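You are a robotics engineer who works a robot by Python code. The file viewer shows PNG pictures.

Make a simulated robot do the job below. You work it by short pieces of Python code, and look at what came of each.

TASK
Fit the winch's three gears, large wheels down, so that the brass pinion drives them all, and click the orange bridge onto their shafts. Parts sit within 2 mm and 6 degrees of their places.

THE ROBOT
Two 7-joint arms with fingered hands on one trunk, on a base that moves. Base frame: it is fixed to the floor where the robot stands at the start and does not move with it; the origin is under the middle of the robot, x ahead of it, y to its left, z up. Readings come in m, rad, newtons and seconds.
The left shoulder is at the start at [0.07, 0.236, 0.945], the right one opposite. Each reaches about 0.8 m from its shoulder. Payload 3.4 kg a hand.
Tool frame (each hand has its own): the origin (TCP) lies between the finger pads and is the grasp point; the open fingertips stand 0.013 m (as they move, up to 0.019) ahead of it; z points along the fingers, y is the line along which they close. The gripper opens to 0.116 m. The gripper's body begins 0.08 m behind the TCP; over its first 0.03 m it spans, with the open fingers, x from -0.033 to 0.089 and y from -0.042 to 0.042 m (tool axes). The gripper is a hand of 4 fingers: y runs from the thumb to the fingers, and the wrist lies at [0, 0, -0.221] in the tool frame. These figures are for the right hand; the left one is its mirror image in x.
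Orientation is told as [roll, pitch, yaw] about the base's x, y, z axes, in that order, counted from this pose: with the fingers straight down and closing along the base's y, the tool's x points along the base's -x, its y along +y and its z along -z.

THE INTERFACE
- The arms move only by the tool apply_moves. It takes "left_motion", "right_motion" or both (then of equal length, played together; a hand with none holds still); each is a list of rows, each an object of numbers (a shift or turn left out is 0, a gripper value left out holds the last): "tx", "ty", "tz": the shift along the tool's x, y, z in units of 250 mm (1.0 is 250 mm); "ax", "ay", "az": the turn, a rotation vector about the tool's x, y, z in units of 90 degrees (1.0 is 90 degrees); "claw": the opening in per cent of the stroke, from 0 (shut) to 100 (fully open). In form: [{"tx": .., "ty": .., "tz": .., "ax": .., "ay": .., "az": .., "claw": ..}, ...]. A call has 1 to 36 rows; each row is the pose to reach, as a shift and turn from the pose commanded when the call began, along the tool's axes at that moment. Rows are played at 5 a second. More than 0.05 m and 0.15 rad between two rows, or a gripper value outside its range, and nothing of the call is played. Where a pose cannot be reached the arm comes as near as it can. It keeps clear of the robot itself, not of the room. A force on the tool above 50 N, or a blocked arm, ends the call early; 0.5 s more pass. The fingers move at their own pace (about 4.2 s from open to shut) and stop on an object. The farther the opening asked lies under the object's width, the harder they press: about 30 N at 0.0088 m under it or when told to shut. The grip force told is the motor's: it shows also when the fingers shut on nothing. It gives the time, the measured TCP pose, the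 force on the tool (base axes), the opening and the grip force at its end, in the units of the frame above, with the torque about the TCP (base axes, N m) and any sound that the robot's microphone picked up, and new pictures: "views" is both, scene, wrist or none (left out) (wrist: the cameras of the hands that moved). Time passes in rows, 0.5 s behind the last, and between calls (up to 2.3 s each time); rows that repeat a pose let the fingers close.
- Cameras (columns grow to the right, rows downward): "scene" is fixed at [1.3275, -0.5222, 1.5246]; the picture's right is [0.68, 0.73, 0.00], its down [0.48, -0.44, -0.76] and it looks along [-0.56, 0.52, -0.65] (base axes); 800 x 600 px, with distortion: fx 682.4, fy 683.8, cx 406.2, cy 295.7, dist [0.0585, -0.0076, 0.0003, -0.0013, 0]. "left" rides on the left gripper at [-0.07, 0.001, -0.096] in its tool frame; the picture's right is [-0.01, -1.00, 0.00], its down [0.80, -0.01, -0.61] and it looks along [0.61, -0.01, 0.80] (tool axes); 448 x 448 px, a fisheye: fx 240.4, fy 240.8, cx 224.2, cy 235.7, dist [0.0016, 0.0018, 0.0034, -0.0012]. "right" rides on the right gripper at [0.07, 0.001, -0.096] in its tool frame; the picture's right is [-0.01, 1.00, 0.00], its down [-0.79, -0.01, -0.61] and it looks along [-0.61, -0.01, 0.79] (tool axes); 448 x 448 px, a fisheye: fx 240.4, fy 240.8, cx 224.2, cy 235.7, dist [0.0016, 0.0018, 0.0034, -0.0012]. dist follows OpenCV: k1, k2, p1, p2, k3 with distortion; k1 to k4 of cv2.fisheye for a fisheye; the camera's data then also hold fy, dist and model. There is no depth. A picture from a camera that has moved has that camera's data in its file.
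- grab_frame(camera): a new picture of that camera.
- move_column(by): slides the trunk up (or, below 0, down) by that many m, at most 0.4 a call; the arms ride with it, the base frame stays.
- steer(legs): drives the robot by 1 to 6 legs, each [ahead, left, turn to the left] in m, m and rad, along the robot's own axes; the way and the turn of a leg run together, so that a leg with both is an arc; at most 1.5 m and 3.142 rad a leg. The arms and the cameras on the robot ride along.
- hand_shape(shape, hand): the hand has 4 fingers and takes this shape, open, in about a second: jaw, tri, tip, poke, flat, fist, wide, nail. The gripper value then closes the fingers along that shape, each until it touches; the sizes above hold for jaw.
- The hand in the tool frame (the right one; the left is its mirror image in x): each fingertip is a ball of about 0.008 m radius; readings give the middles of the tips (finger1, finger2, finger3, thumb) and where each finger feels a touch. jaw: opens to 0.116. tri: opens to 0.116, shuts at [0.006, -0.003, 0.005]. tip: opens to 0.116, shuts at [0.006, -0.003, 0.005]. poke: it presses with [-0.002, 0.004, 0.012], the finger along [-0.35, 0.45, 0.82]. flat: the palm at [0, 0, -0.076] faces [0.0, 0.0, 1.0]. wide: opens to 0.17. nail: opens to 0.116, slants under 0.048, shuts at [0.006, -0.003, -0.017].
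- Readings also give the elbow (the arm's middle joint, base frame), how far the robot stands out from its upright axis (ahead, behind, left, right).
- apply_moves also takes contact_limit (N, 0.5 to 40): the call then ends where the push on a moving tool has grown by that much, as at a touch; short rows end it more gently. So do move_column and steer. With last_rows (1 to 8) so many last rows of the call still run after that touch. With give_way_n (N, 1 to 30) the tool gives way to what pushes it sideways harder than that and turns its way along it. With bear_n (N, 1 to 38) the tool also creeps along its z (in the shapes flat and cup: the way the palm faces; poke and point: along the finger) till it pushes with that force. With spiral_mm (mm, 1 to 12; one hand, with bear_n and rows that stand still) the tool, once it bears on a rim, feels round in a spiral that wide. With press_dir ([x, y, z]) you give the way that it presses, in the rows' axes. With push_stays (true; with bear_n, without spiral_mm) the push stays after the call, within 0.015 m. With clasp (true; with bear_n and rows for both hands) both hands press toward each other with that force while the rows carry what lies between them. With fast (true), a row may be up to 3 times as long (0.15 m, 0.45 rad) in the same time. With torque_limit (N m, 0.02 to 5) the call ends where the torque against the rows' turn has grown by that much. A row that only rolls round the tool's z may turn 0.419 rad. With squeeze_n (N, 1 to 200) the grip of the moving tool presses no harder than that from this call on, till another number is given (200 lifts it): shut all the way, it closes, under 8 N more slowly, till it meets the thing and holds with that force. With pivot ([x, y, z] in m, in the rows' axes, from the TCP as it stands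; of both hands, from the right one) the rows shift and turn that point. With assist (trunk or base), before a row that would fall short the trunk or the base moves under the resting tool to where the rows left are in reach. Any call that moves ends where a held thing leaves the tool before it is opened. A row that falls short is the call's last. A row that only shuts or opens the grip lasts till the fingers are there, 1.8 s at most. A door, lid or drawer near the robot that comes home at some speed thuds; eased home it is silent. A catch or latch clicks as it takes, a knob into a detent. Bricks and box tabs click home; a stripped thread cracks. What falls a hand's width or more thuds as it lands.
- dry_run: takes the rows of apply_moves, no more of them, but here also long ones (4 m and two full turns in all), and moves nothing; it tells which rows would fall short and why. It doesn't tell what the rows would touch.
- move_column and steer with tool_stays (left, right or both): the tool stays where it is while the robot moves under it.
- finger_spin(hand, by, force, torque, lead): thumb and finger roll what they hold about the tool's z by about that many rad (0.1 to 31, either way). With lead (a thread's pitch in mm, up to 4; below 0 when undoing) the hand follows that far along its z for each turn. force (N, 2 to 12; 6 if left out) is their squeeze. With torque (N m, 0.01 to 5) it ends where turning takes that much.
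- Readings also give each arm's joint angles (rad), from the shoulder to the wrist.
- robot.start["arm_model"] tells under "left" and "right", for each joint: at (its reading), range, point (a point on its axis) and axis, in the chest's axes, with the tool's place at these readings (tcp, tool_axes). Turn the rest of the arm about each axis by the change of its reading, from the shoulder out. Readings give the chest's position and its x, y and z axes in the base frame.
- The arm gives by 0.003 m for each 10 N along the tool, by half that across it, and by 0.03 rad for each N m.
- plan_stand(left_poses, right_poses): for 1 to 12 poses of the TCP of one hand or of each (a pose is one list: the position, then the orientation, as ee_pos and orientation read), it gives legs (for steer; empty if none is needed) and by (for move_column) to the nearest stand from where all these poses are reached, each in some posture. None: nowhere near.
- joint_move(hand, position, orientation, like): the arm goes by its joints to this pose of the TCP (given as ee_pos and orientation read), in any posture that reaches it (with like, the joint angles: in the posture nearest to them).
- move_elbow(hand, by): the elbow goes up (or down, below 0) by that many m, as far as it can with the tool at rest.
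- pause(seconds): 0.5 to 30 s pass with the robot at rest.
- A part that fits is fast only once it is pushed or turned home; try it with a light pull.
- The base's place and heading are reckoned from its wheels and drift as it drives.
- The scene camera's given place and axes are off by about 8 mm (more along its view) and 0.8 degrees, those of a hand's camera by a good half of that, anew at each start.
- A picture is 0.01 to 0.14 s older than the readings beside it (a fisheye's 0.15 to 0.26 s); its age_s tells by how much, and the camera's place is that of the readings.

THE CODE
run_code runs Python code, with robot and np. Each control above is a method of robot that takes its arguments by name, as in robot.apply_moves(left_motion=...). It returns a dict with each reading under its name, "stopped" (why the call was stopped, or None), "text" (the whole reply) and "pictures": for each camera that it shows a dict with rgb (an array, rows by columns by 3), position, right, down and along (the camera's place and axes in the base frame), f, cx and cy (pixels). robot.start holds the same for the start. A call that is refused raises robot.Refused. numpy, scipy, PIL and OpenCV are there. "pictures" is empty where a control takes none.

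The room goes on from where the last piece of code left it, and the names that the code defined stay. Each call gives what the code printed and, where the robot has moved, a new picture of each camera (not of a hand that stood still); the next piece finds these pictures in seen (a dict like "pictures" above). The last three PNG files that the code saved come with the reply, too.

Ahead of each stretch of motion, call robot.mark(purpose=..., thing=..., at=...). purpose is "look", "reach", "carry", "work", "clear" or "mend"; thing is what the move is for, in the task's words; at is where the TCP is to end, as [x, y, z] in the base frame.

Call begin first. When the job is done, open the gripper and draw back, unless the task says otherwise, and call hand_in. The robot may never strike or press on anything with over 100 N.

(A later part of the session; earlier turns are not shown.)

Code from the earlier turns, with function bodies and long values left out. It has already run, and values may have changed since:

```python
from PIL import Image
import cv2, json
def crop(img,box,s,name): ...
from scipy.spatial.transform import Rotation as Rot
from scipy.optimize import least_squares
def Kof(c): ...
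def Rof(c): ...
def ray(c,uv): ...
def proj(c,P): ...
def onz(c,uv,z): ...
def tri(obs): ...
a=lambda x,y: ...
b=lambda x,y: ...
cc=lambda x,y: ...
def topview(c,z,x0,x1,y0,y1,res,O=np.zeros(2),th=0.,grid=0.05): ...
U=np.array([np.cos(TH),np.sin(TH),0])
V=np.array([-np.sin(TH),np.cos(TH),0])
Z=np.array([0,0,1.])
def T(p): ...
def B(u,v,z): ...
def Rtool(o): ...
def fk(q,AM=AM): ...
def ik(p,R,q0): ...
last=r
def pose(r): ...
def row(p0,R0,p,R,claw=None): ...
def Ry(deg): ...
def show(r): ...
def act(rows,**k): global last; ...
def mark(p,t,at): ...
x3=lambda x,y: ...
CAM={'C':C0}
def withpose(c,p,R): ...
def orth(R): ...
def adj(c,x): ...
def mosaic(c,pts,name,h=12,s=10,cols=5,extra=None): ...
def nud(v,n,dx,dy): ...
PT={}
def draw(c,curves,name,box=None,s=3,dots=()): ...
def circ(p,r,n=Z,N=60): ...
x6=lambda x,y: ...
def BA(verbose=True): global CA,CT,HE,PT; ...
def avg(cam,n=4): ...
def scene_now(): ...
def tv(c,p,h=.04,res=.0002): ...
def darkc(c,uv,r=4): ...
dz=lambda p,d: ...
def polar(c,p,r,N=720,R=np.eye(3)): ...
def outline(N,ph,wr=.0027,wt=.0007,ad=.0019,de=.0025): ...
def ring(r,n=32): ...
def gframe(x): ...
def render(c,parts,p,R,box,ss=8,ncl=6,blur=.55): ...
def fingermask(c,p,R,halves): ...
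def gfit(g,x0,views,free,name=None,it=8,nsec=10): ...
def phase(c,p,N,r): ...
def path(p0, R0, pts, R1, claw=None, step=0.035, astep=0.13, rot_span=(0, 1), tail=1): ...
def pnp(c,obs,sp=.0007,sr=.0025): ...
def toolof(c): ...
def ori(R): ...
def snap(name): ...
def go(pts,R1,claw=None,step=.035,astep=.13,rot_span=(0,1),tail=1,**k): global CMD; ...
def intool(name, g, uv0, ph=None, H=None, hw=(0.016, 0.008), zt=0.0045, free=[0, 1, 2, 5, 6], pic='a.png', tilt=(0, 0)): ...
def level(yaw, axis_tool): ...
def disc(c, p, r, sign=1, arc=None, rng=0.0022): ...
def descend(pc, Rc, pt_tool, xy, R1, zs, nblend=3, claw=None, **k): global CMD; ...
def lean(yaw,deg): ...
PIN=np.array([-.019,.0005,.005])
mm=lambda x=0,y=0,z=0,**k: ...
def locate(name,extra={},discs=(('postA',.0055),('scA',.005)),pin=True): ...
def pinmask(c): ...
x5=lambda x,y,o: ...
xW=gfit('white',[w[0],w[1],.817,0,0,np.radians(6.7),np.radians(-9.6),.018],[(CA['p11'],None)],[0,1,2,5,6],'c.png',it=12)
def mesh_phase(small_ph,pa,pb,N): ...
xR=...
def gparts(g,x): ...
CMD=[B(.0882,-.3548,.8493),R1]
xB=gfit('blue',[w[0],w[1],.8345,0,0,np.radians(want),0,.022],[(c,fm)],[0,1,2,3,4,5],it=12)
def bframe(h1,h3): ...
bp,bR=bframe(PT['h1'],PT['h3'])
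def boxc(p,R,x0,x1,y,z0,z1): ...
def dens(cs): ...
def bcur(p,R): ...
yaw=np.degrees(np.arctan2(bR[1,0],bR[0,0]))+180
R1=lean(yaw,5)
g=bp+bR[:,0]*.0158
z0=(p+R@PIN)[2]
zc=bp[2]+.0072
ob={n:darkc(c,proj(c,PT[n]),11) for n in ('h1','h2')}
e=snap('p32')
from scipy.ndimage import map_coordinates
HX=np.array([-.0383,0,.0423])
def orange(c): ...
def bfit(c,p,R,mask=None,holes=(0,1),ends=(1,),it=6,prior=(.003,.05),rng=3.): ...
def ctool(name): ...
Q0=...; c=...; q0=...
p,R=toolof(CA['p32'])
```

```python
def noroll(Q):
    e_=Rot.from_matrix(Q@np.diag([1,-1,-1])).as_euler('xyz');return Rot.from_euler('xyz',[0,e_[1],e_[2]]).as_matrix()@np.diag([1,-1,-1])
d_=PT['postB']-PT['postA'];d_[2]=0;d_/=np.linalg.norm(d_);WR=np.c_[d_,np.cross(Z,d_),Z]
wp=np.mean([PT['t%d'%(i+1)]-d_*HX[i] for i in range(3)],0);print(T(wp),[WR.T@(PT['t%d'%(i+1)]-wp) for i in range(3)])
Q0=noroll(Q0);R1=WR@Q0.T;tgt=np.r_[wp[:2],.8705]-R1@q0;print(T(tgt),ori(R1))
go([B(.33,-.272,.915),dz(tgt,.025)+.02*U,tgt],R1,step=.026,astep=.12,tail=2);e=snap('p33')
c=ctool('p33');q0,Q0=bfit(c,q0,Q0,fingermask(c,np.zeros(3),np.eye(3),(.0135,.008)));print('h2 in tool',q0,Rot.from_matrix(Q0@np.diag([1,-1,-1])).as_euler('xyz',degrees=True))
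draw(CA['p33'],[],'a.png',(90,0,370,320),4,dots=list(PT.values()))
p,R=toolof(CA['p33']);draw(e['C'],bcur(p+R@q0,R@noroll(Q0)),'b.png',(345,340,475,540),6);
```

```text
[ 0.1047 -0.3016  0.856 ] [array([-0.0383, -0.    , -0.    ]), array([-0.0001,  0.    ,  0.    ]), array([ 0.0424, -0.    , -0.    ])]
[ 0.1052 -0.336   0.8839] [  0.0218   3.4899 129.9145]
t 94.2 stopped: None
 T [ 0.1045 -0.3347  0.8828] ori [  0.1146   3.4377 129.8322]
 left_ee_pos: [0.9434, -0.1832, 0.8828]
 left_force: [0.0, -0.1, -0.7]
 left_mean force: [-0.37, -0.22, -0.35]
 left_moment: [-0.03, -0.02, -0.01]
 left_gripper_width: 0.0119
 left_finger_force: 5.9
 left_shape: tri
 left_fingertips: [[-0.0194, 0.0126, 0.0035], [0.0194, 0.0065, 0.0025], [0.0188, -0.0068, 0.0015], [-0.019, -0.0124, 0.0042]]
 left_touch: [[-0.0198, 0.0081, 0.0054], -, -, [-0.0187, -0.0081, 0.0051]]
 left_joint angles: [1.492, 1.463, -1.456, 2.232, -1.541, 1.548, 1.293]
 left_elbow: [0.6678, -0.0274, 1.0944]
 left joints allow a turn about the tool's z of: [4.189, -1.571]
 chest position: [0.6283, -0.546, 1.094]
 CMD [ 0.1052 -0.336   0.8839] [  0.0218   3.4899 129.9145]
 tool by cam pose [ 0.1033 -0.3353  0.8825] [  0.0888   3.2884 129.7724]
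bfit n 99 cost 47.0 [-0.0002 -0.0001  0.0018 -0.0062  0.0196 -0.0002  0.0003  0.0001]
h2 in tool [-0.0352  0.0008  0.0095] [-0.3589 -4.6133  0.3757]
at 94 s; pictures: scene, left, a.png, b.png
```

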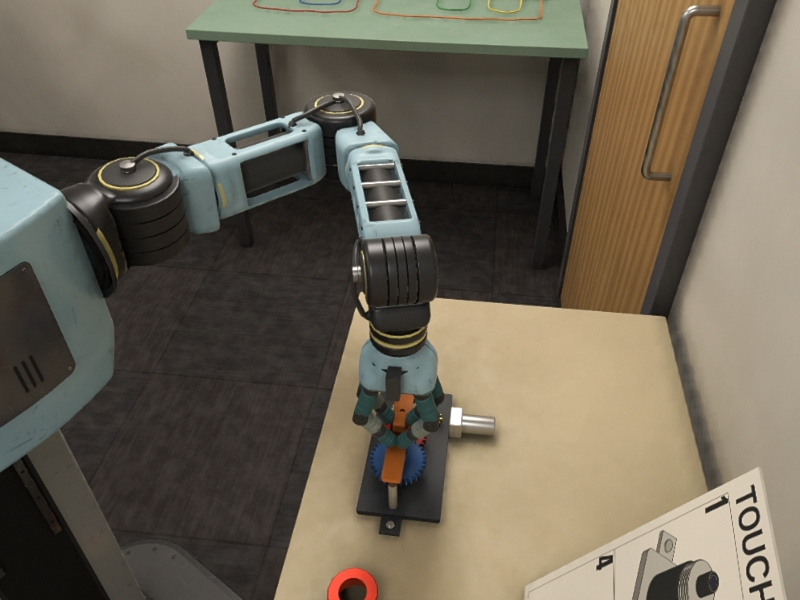

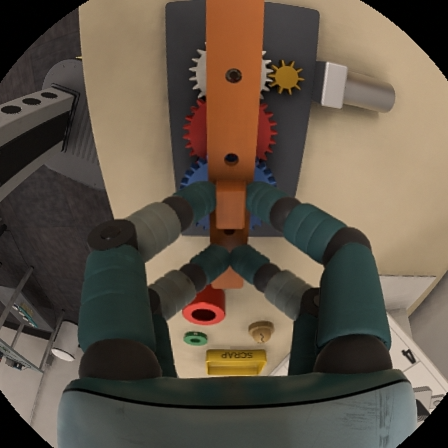

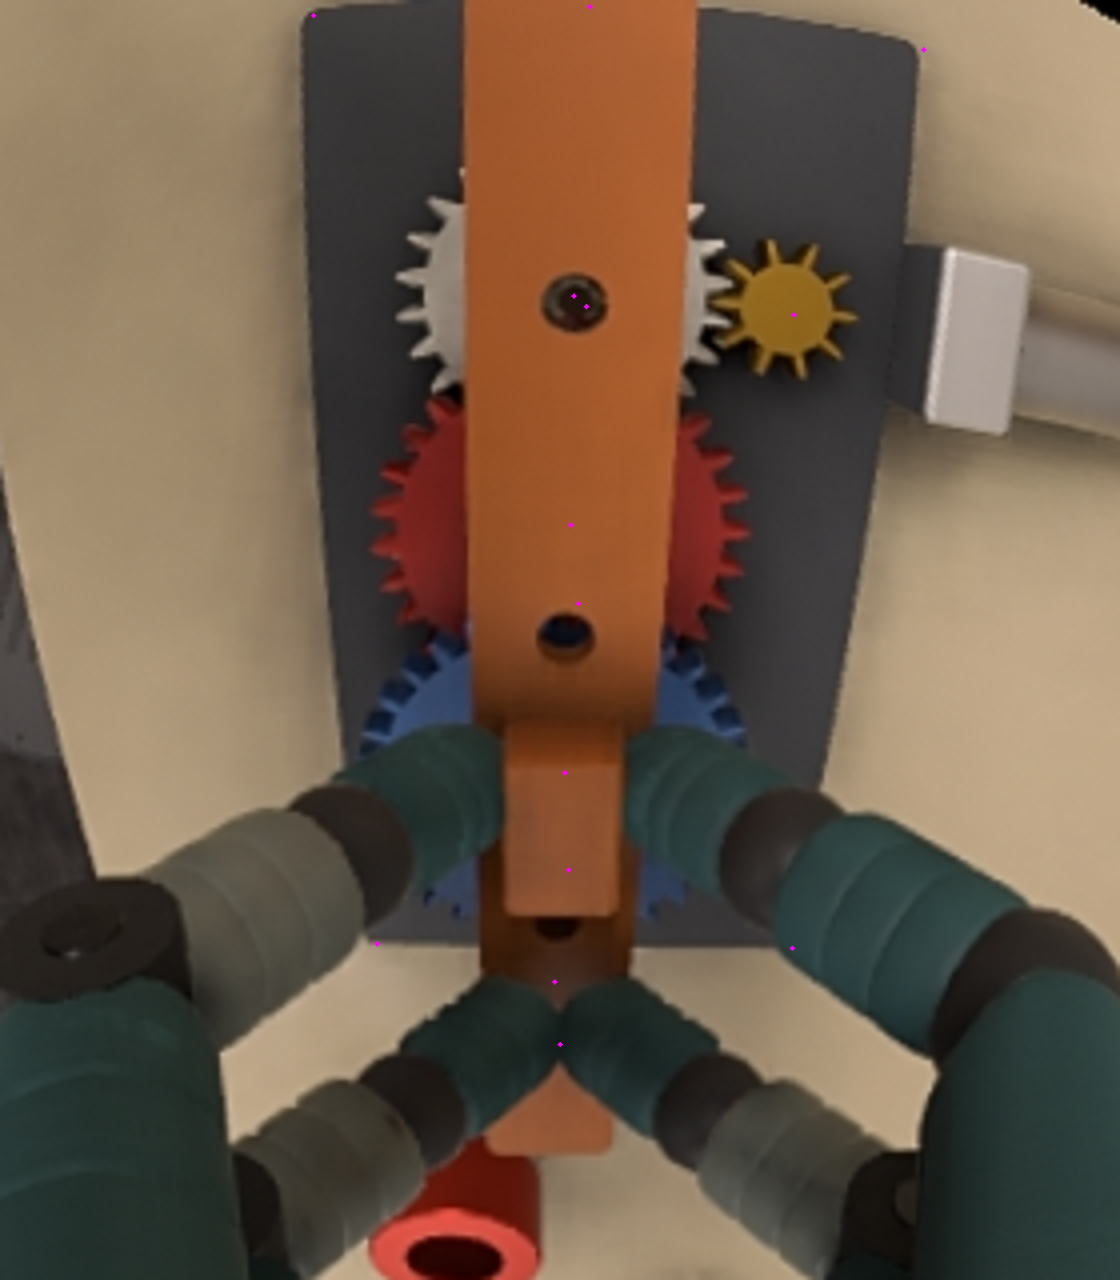

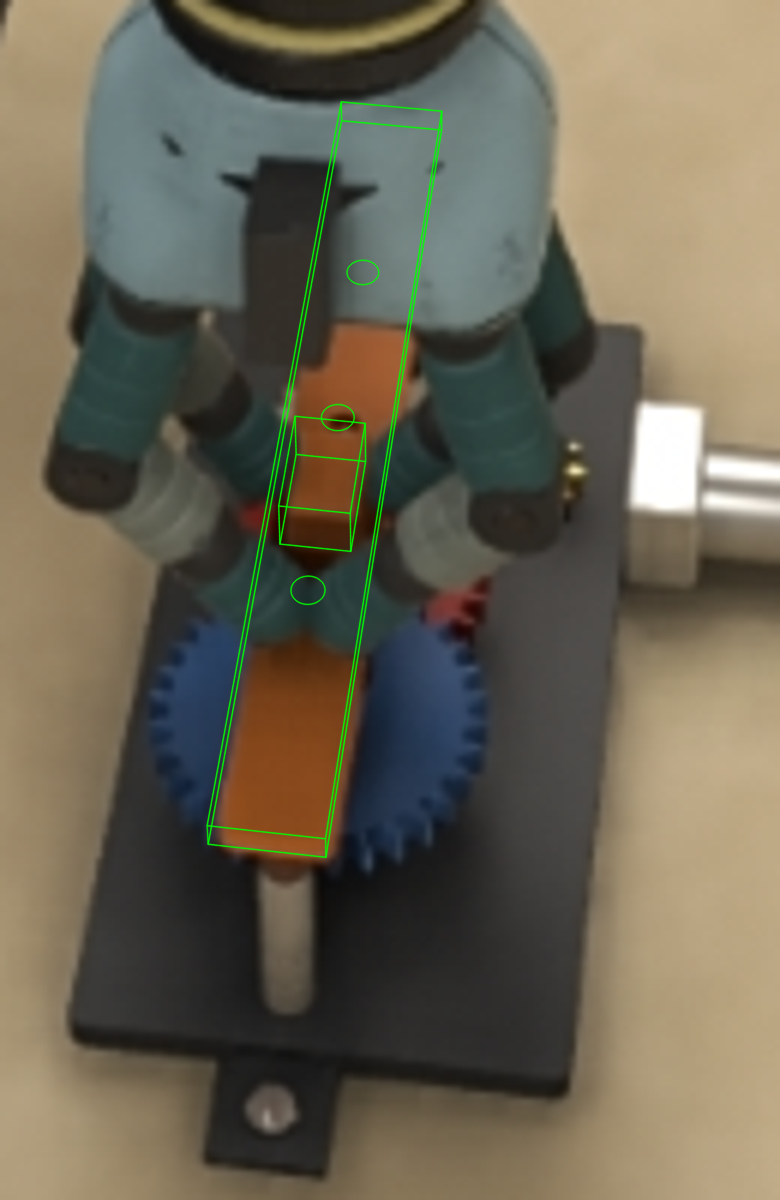

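```python
x4=lambda x,y:(90+x/4-.5,y/4-.5)
ob=dict(k1=x4(301,11),k2=x4(922,43),k3=x4(786,947),k4=x4(366,944),pin=x4(785,309))
c=pnp(CAM['p33'],ob,.002)
x=gfit('pin',list(T(PT['pin']))+[0,0,-.015,0,.008],[(c,pinmask(c))],[0,1,5]);ob['pin']=proj(c,gframe(x)[0]);c=CA['p33']=pnp(CAM['p33'],ob,.002)
p,R=toolof(c);q0=np.array([-.0351,.0007,.0105]);Q0=Rot.from_euler('xyz',[0,-4.1,.37],degrees=True).as_matrix()@np.diag([1,-1,-1])
print(T(p),ori(R),[WR.T@(p+R@(q0+Q0@np.array([h,0,-.006]))-PT['t%d'%(i+1)]) for i,h in enumerate(HX)])
im=draw(c,bcur(p+R@q0,R@Q0)+[circ(PT['t1'],.0021)],None,(213,55,253,95),16)
raw=draw(c,[],None,(213,55,253,95),16);raw=(255*(raw/255)**.55).astype(np.uint8)
Image.fromarray(np.hstack([im,raw])).save('a.png')
draw(e['C'],bcur(p+R@q0,R@Q0)+[circ(PT['postB'],.0055)],'b.png',(370,385,430,500),10)
draw(c,bcur(p+R@q0,R@Q0)+dens([np.array([PT[k] for k in ('k1','k2','k3','k4','k1')])])+[circ(gframe(xR)[0],.0299),circ(gframe(xB)[0],.0339),circ(gframe(xW)[0],.0259)],'c.png',(150,0,330,300),5);
```

```text
pnp [ 0.0016 -0.0001  0.0014 -0.0006  0.0012 -0.0007] 2.7
pin uvz [ 0.1394 -0.264   0.8165] tilt [0. 0.] ph [-0.9  0. ] H 0.008 rms 10.1 it 3
pnp [ 0.0015 -0.0003  0.0015 -0.001   0.0014 -0.0008] 2.7
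[ 0.1049 -0.3361  0.8813] [  0.0583   3.3434 129.8566] [array([-0.    , -0.0003,  0.0073]), array([ 0.0001, -0.0004,  0.0067]), array([-0.0001, -0.0003,  0.0062])]
at 94 s; pictures: a.png, b.png, c.png
```

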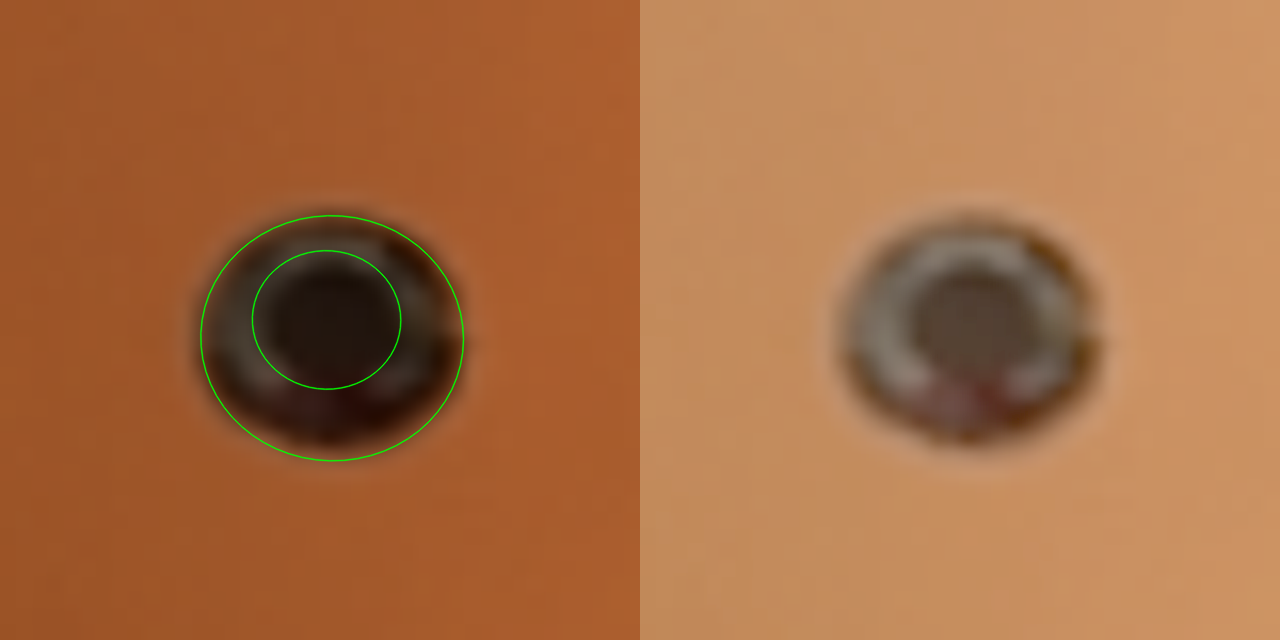

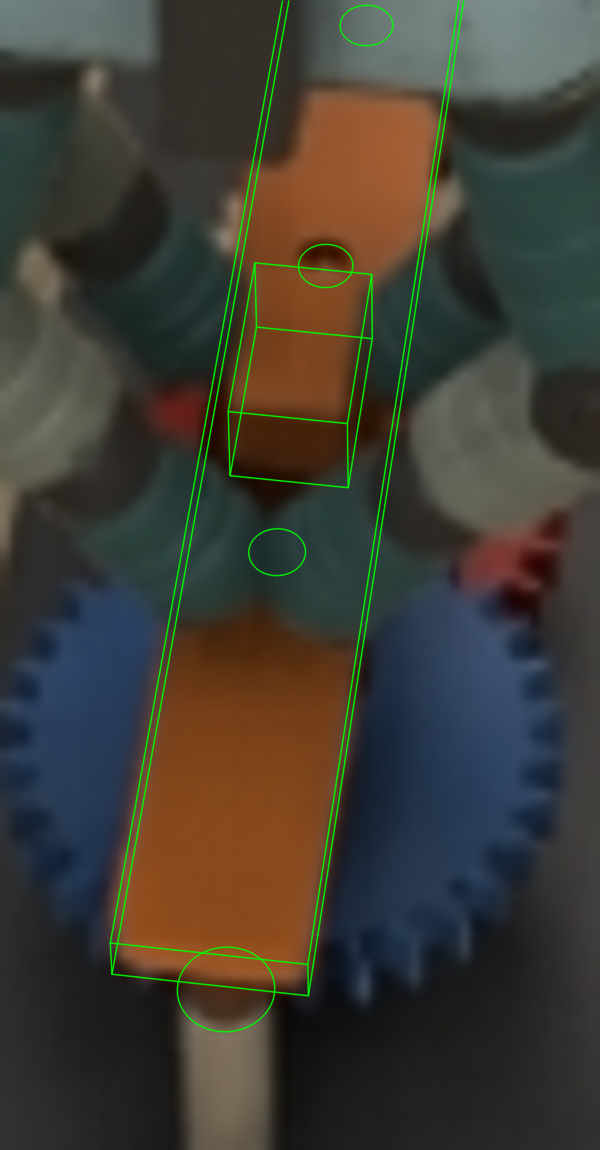

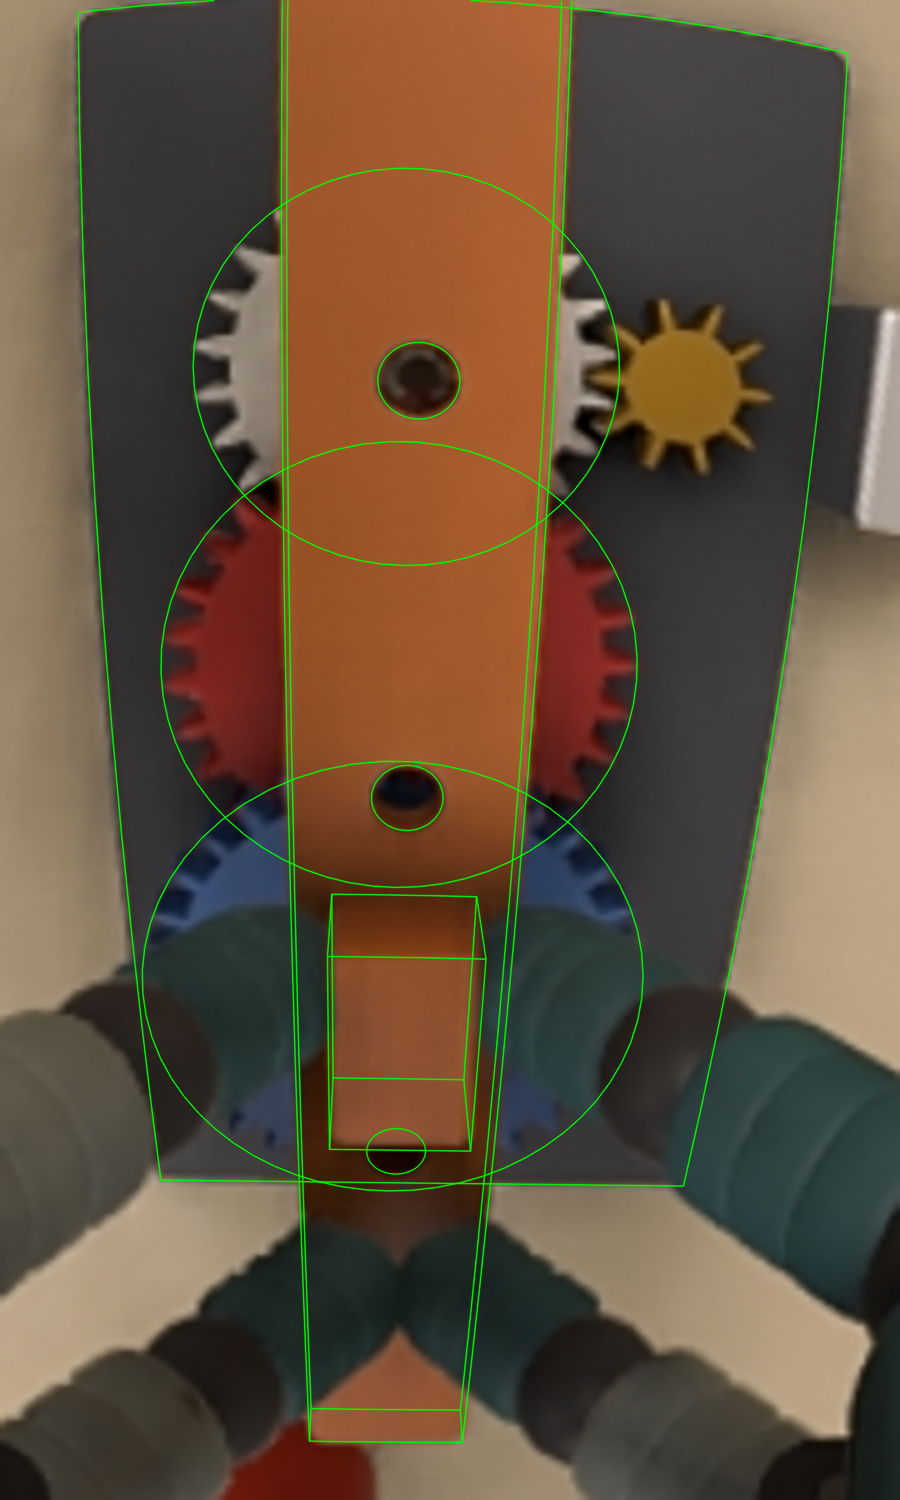

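```python
bot=q0+Q0@np.array([0,0,-.006]);R1=WR@Q0.T;xy=wp+.0003*d_+.0001*U
descend(p,R,bot,xy,R1,[.861,.8595,.858]+list(np.arange(.857,.8445,-.001))+[.8445],contact_limit=4.)
e=snap('p34');draw(CA['p34'],[],'a.png',(90,0,370,320),4)
p,R=toolof(CA['p34']);print('bridge bottom',T(p+R@bot));draw(e['C'],[],'b.png',(345,340,475,540),6);
```

```text
t 98.2 stopped: stopped in row 17 (left hand): the force on the tool changed by as much as was asked; the commanded pose now lies on the row's line, as far along as the tool got
 T [ 0.1048 -0.3363  0.8693] ori [  0.1146   4.4118 129.7749]
 left_ee_pos: [0.9446, -0.1842, 0.8693]
 left_force: [-2.1, 0.9, -1.1]
 left_moment: [-0.02, 0.02, 0.02]
 left_gripper_width: 0.0118
 left_finger_force: 5.7
 left_shape: tri
 left_fingertips: [[-0.0194, 0.0138, 0.004], [0.0194, 0.0065, 0.0025], [0.0188, -0.0068, 0.0015], [-0.0191, -0.0124, 0.0044]]
 left_touch: [[-0.0193, 0.0079, 0.0047], -, -, [-0.0182, -0.0071, 0.0051]]
 left_joint angles: [1.459, 1.475, -1.471, 2.231, -1.566, 1.494, 1.279]
 left_elbow: [0.6634, -0.0286, 1.094]
 left joints allow a turn about the tool's z of: [4.189, -1.571]
 chest position: [0.6281, -0.546, 1.0939]
 heard: snap
 stopped in row 17 (left hand): the force on the tool changed by as much as was asked; the commanded pose now lies on the row's line, as far along as the tool got
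 tool by cam pose [ 0.1045 -0.3368  0.8676] [  0.0709   4.3897 129.713 ]
bridge bottom [ 0.104  -0.3026  0.8484]
at 98 s; pictures: scene, left, a.png, b.png
```

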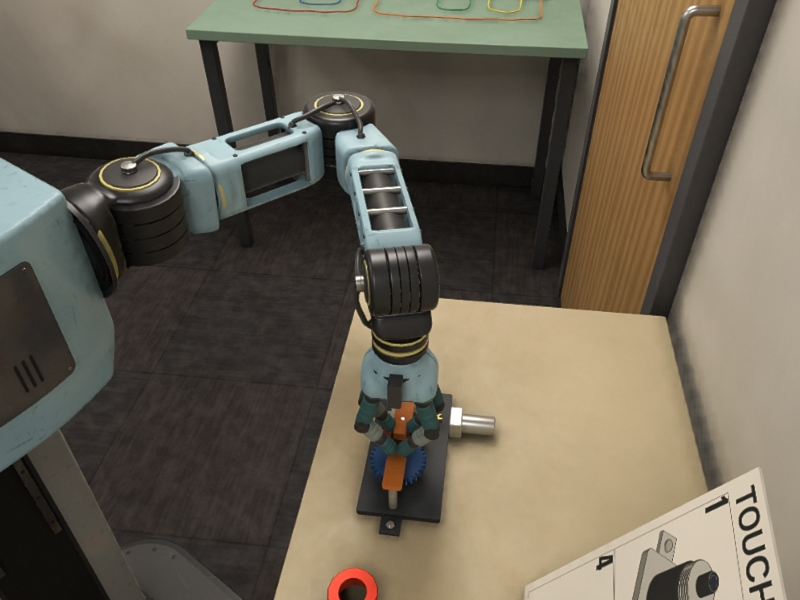

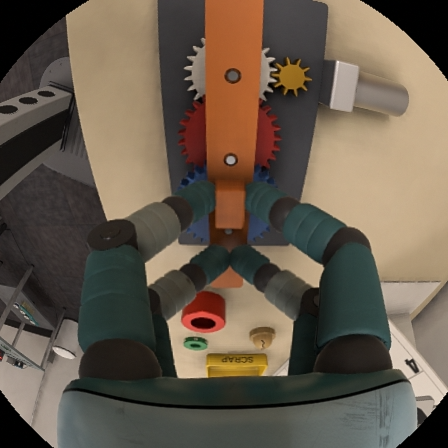

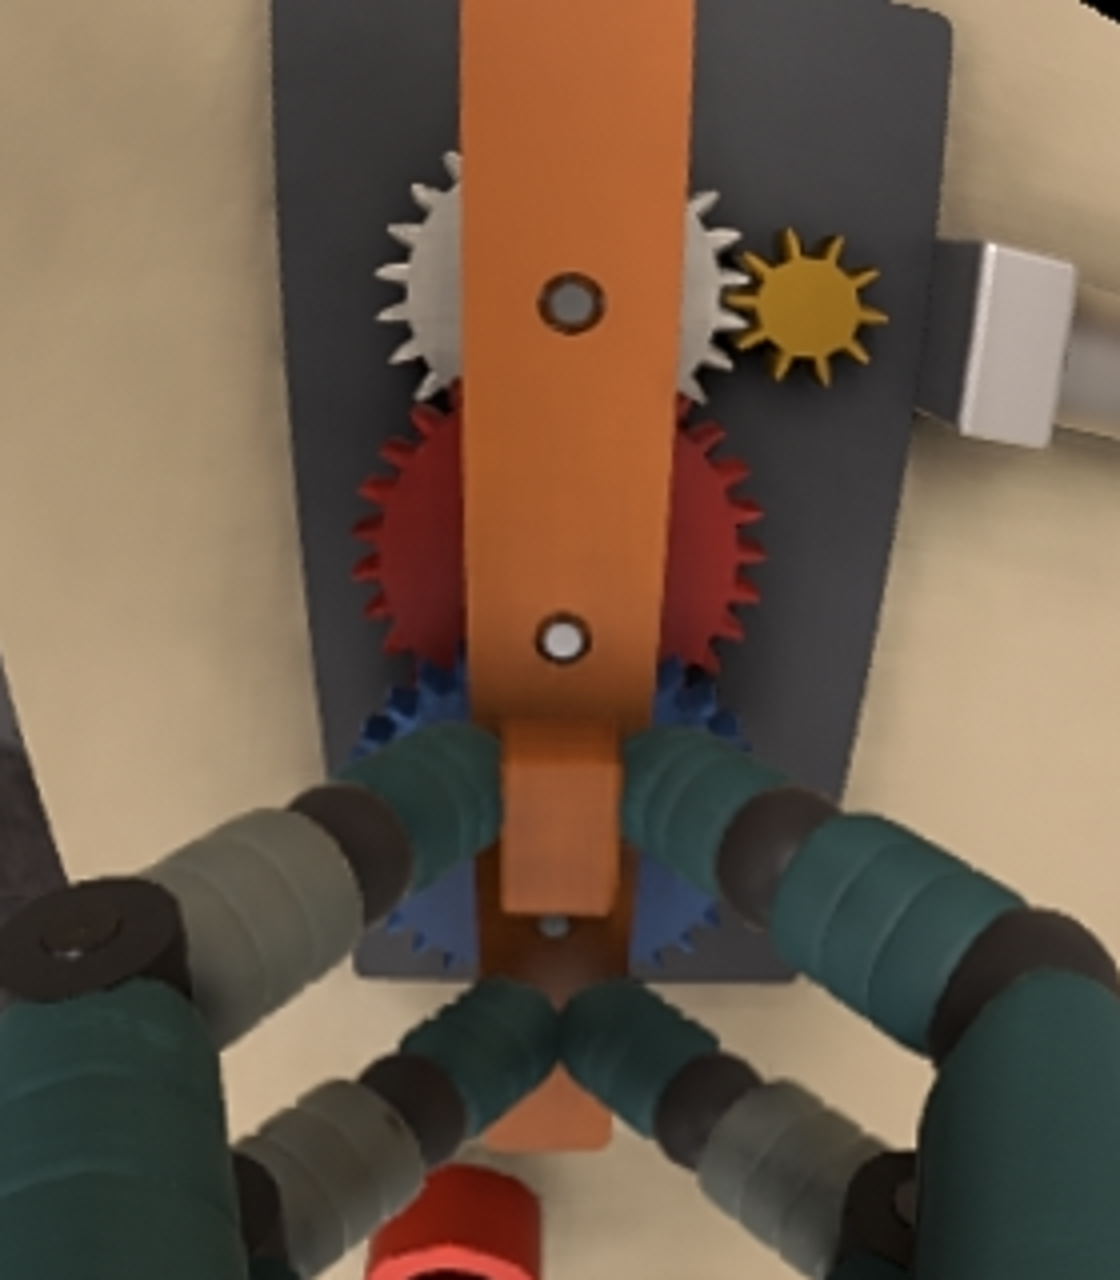

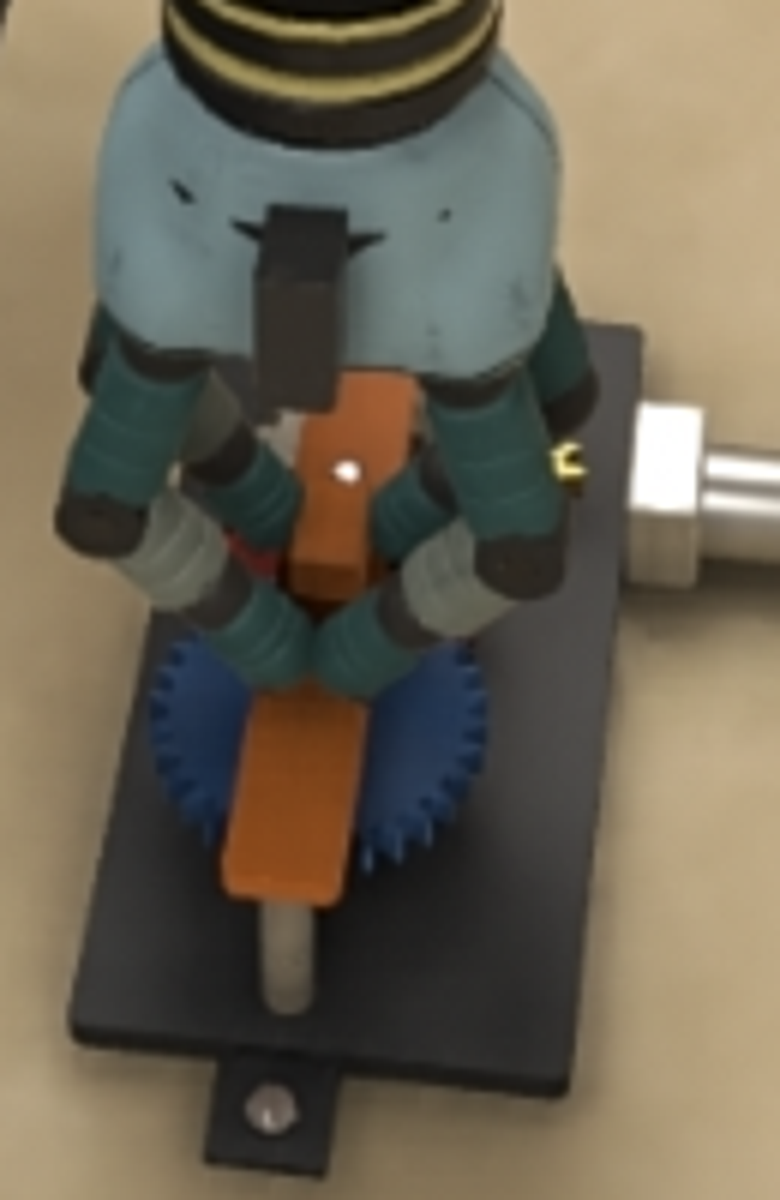

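```python
mark('work','orange bridge',last['left_ee_pos'])
dn=R1.T@-Z
rz=lambda d,**k:mm(*(dn*d),**k)
r1=act([rz(1.2),rz(2.2),rz(2.8),rz(2.8),rz(2.8),rz(2.8)],contact_limit=14.);e=snap('p35')
r2=act([rz(-1.5),rz(-2.6),rz(-3.2),rz(-3.6),rz(-3.6),rz(-3.6),rz(-3.6)]);e=snap('p36')
Image.fromarray(np.hstack([draw(CA[k],[],None,(160,20,320,300),3) for k in ('p34','p35','p36')])).save('a.png')
```

```text
t 99.5 stopped: None
 T [ 0.1052 -0.3357  0.8689] ori [  0.       4.2972 129.8322]
 left_ee_pos: [0.9445, -0.1835, 0.8689]
 left_force: [-1.0, -0.5, 3.9]
 left_mean force: [-0.48, -0.1, 3.87]
 left_moment: [0.06, 0.08, 0.01]
 left_gripper_width: 0.0118
 left_finger_force: 6.4
 left_shape: tri
 left_fingertips: [[-0.0194, 0.0138, 0.004], [0.0194, 0.0065, 0.0025], [0.0188, -0.0068, 0.0015], [-0.0191, -0.0124, 0.0044]]
 left_touch: [[-0.0188, 0.0095, 0.0059], -, -, [-0.0185, -0.0088, 0.0064]]
 left_joint angles: [1.456, 1.475, -1.471, 2.231, -1.569, 1.494, 1.279]
 left_elbow: [0.6657, -0.0273, 1.0934]
 left joints allow a turn about the tool's z of: [4.189, -1.571]
 chest position: [0.6278, -0.5465, 1.094]
 tool by cam pose [ 0.1043 -0.3368  0.8671] [ -0.0145   4.2918 129.687 ]
t 101.0 stopped: None
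 T [ 0.105  -0.3364  0.8689] ori [  0.1719   4.4691 129.7749]
 left_ee_pos: [0.9448, -0.1842, 0.8689]
 left_force: [-1.3, -1.1, -2.3]
 left_mean force: [-0.67, -0.67, -2.39]
 left_moment: [-0.03, -0.01, 0.03]
 left_gripper_width: 0.012
 left_finger_force: 6.2
 left_shape: tri
 left_fingertips: [[-0.0194, 0.0138, 0.004], [0.0194, 0.0065, 0.0025], [0.0188, -0.0068, 0.0015], [-0.0191, -0.0124, 0.0044]]
 left_touch: [[-0.0186, 0.0087, 0.0045], -, -, [-0.0189, -0.007, 0.005]]
 left_joint angles: [1.457, 1.478, -1.468, 2.232, -1.564, 1.494, 1.278]
 left_elbow: [0.6641, -0.0272, 1.0927]
 left joints allow a turn about the tool's z of: [4.189, -1.571]
 chest position: [0.6283, -0.5459, 1.0939]
 tool by cam pose [ 0.1044 -0.3366  0.8678] [  0.0697   4.4753 129.6992]
at 101 s; pictures: scene, a.png
```

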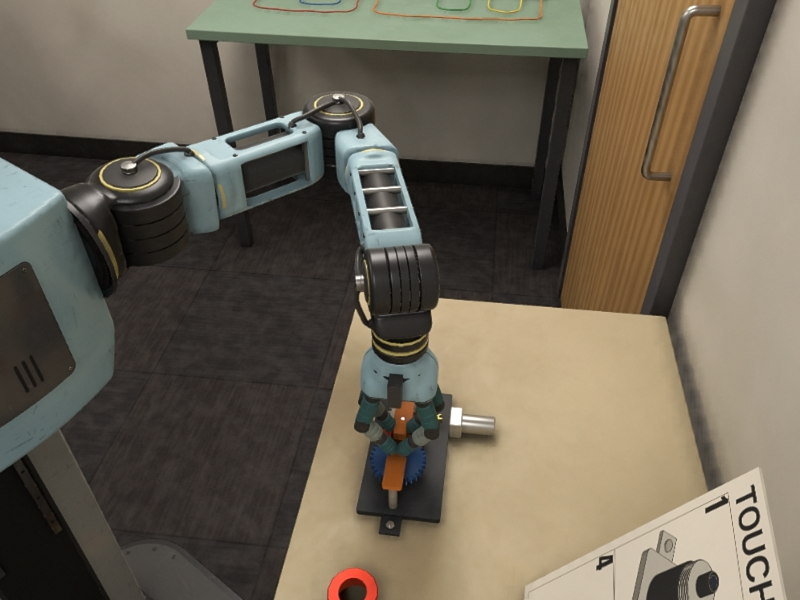

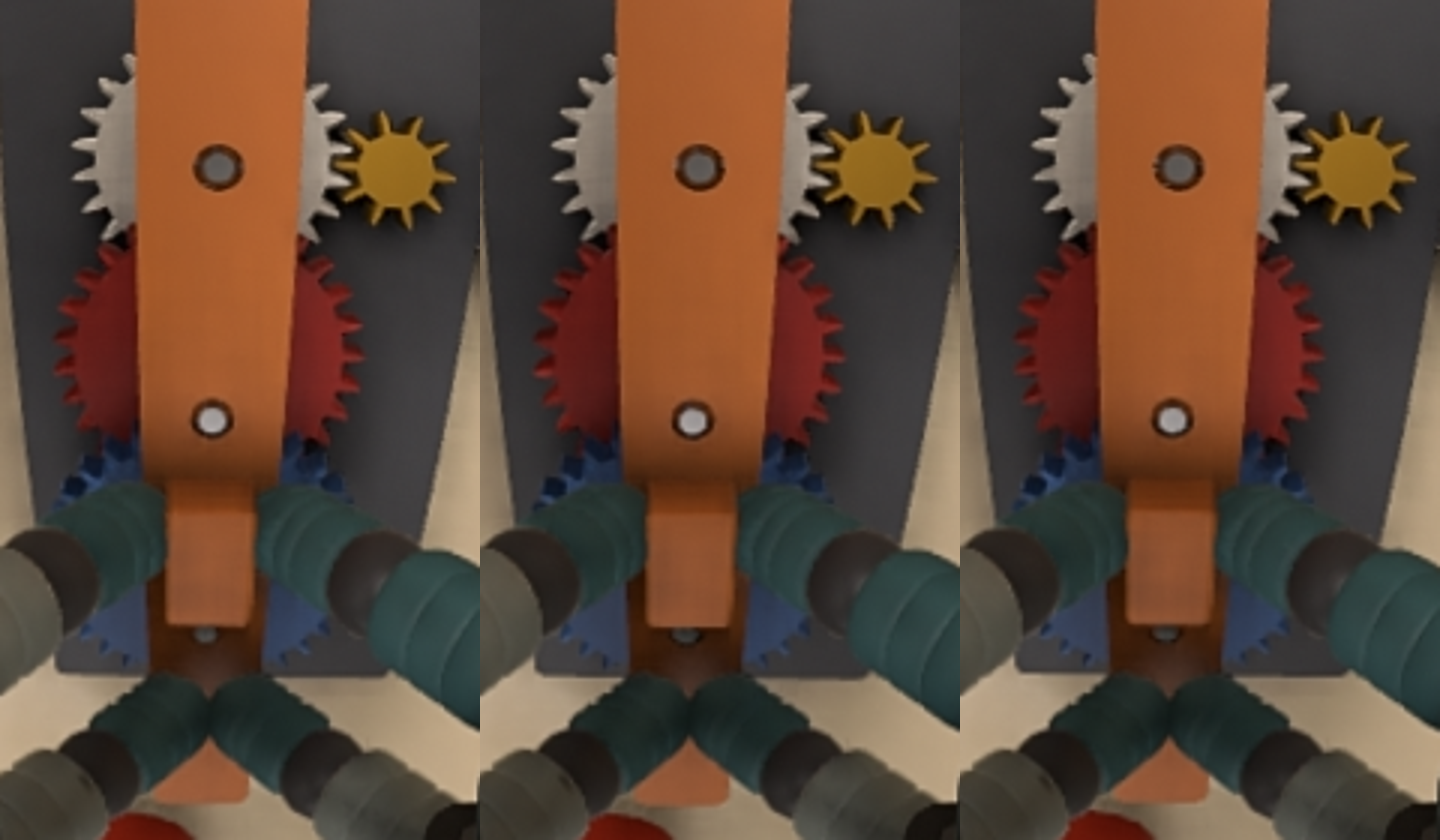

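```python
CMD=[B(.1048,-.3364,.8693),R1];tgt=B(.06,-.30,1.0)
mark('clear','orange bridge',tgt)
act([rz(.8,claw=35.)]+path(CMD[0],CMD[1],[dz(CMD[0],.07),tgt],R1,claw=60.,step=.03,tail=2),squeeze_n=200.);CMD[0]=tgt
e=snap('p37');Cs=e['C']
top=np.r_[wp[:2],PT['postA'][2]+.006]
a1=draw(Cs,[],None,(345,340,505,545),5);a2=draw(Cs,bcur(top,WR)+[circ(gframe(xR)[0],.0299),circ(gframe(xB)[0],.0339),circ(gframe(xW)[0],.0259)],None,(345,340,505,545),5)
Image.fromarray(np.hstack([a1,a2])).save('a.png')
draw(CA['p37'],bcur(top,WR),'b.png',(180,20,340,220),6);
```

```text
t 104.0 stopped: None
 T [ 0.06   -0.2984  0.9987] ori [  0.0573   4.4118 129.7749]
 left_ee_pos: [0.8859, -0.1842, 0.9987]
 left_force: [0.7, 0.9, -0.1]
 left_mean force: [0.5, -0.14, 0.46]
 left_moment: [-0.01, 0.01, -0.01]
 left_gripper_width: 0.0679
 left_finger_force: 0.1
 left_shape: tri
 left_fingertips: [[-0.0187, 0.0425, 0.0038], [0.0184, 0.043, 0.0046], [0.0186, -0.043, 0.0046], [-0.0193, -0.042, 0.004]]
 left_joint angles: [1.67, 1.588, -1.185, 2.325, -1.208, 1.843, 1.326]
 left_elbow: [0.6279, -0.0286, 1.1073]
 left joints allow a turn about the tool's z of: [4.189, -1.571]
 chest position: [0.6281, -0.5461, 1.094]
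 tool by cam pose [ 0.0605 -0.3008  0.9975] [  0.0517   4.3951 129.8108]
at 104 s; pictures: scene, left, a.png, b.png
```

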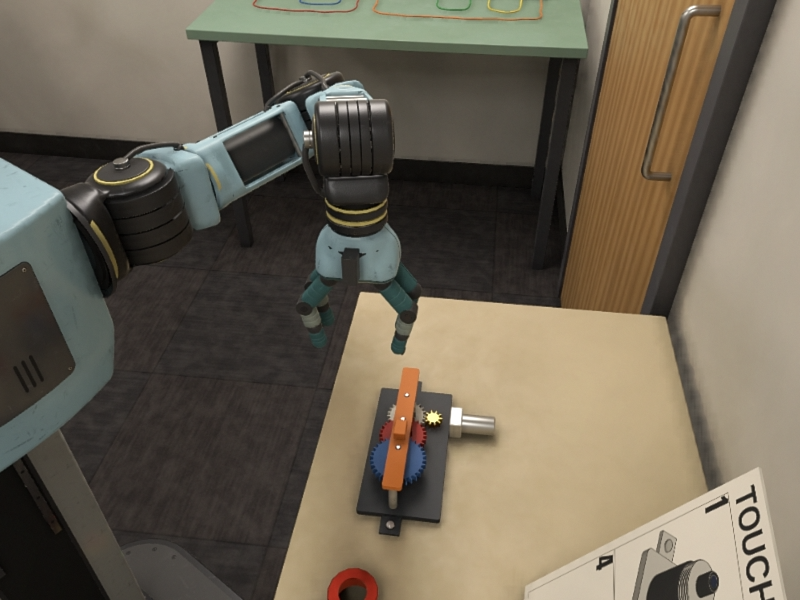

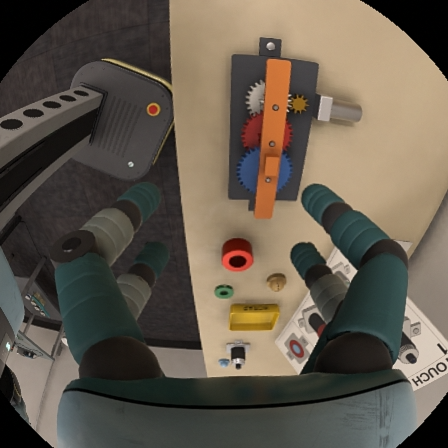

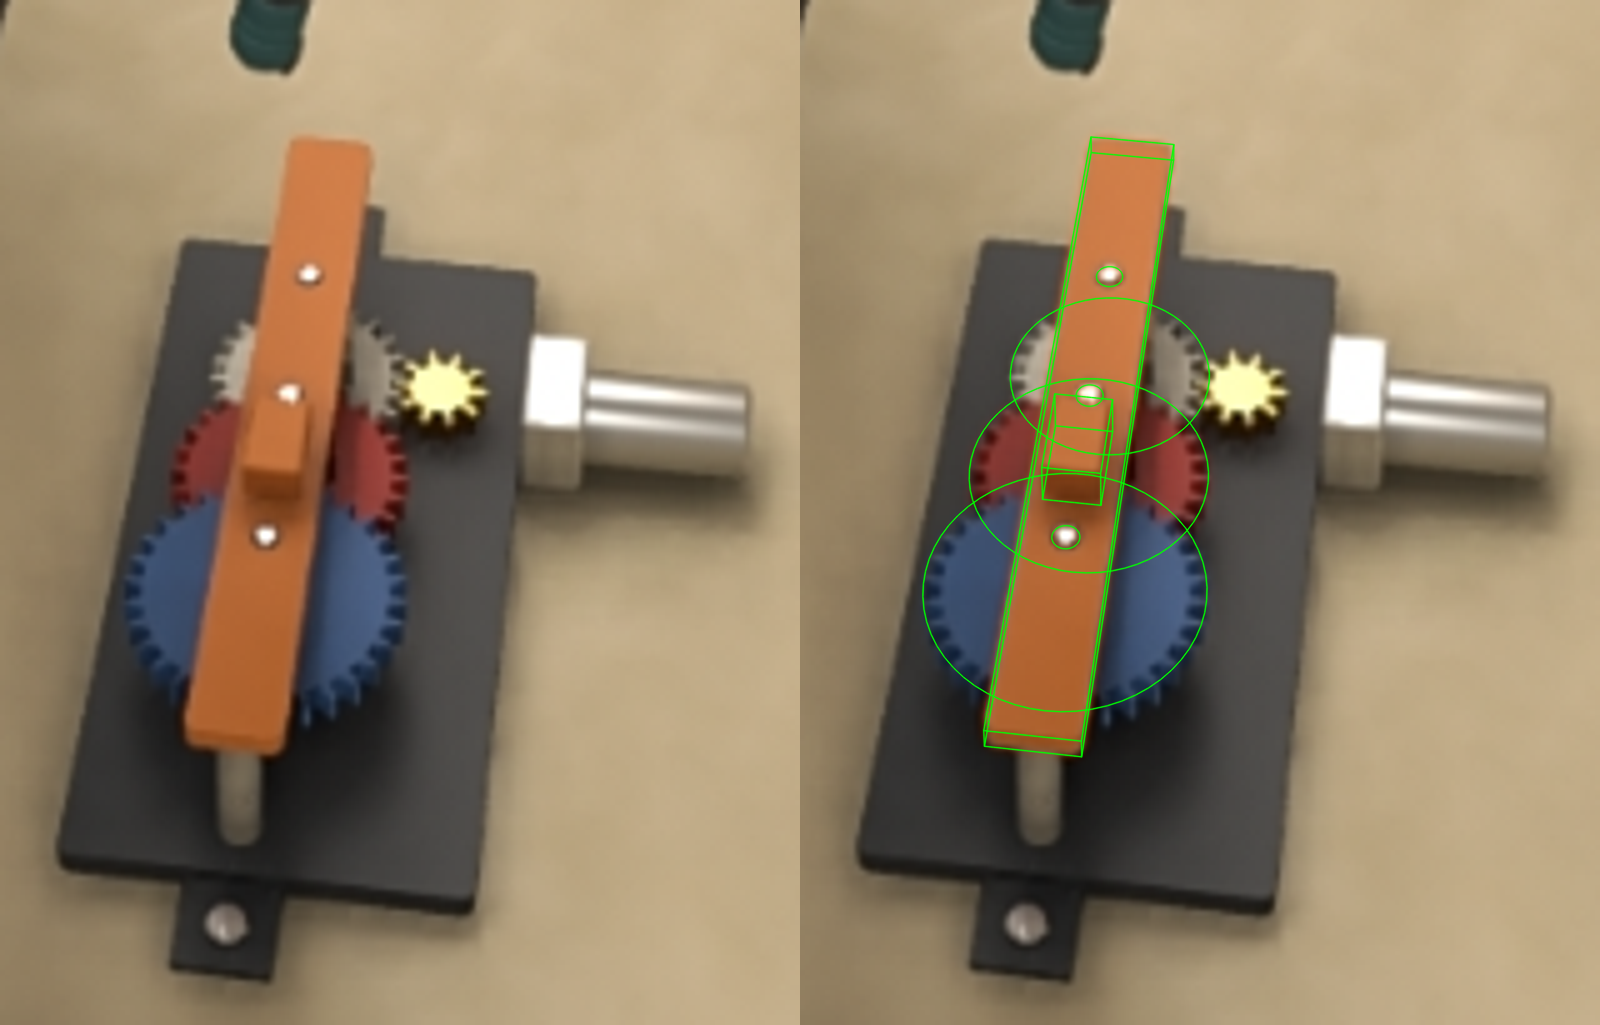

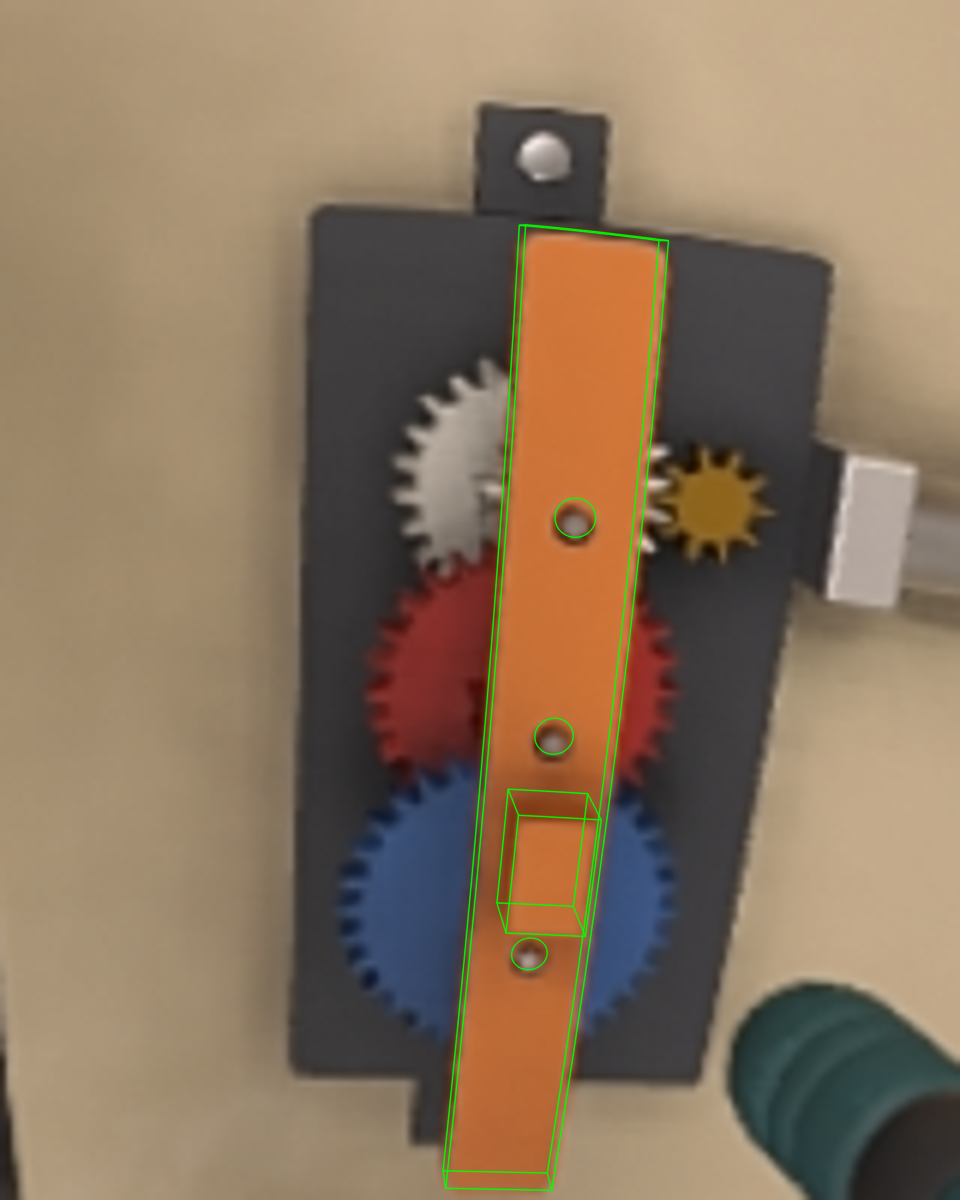

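Request:
hand_in()

```text
Handed in.
```

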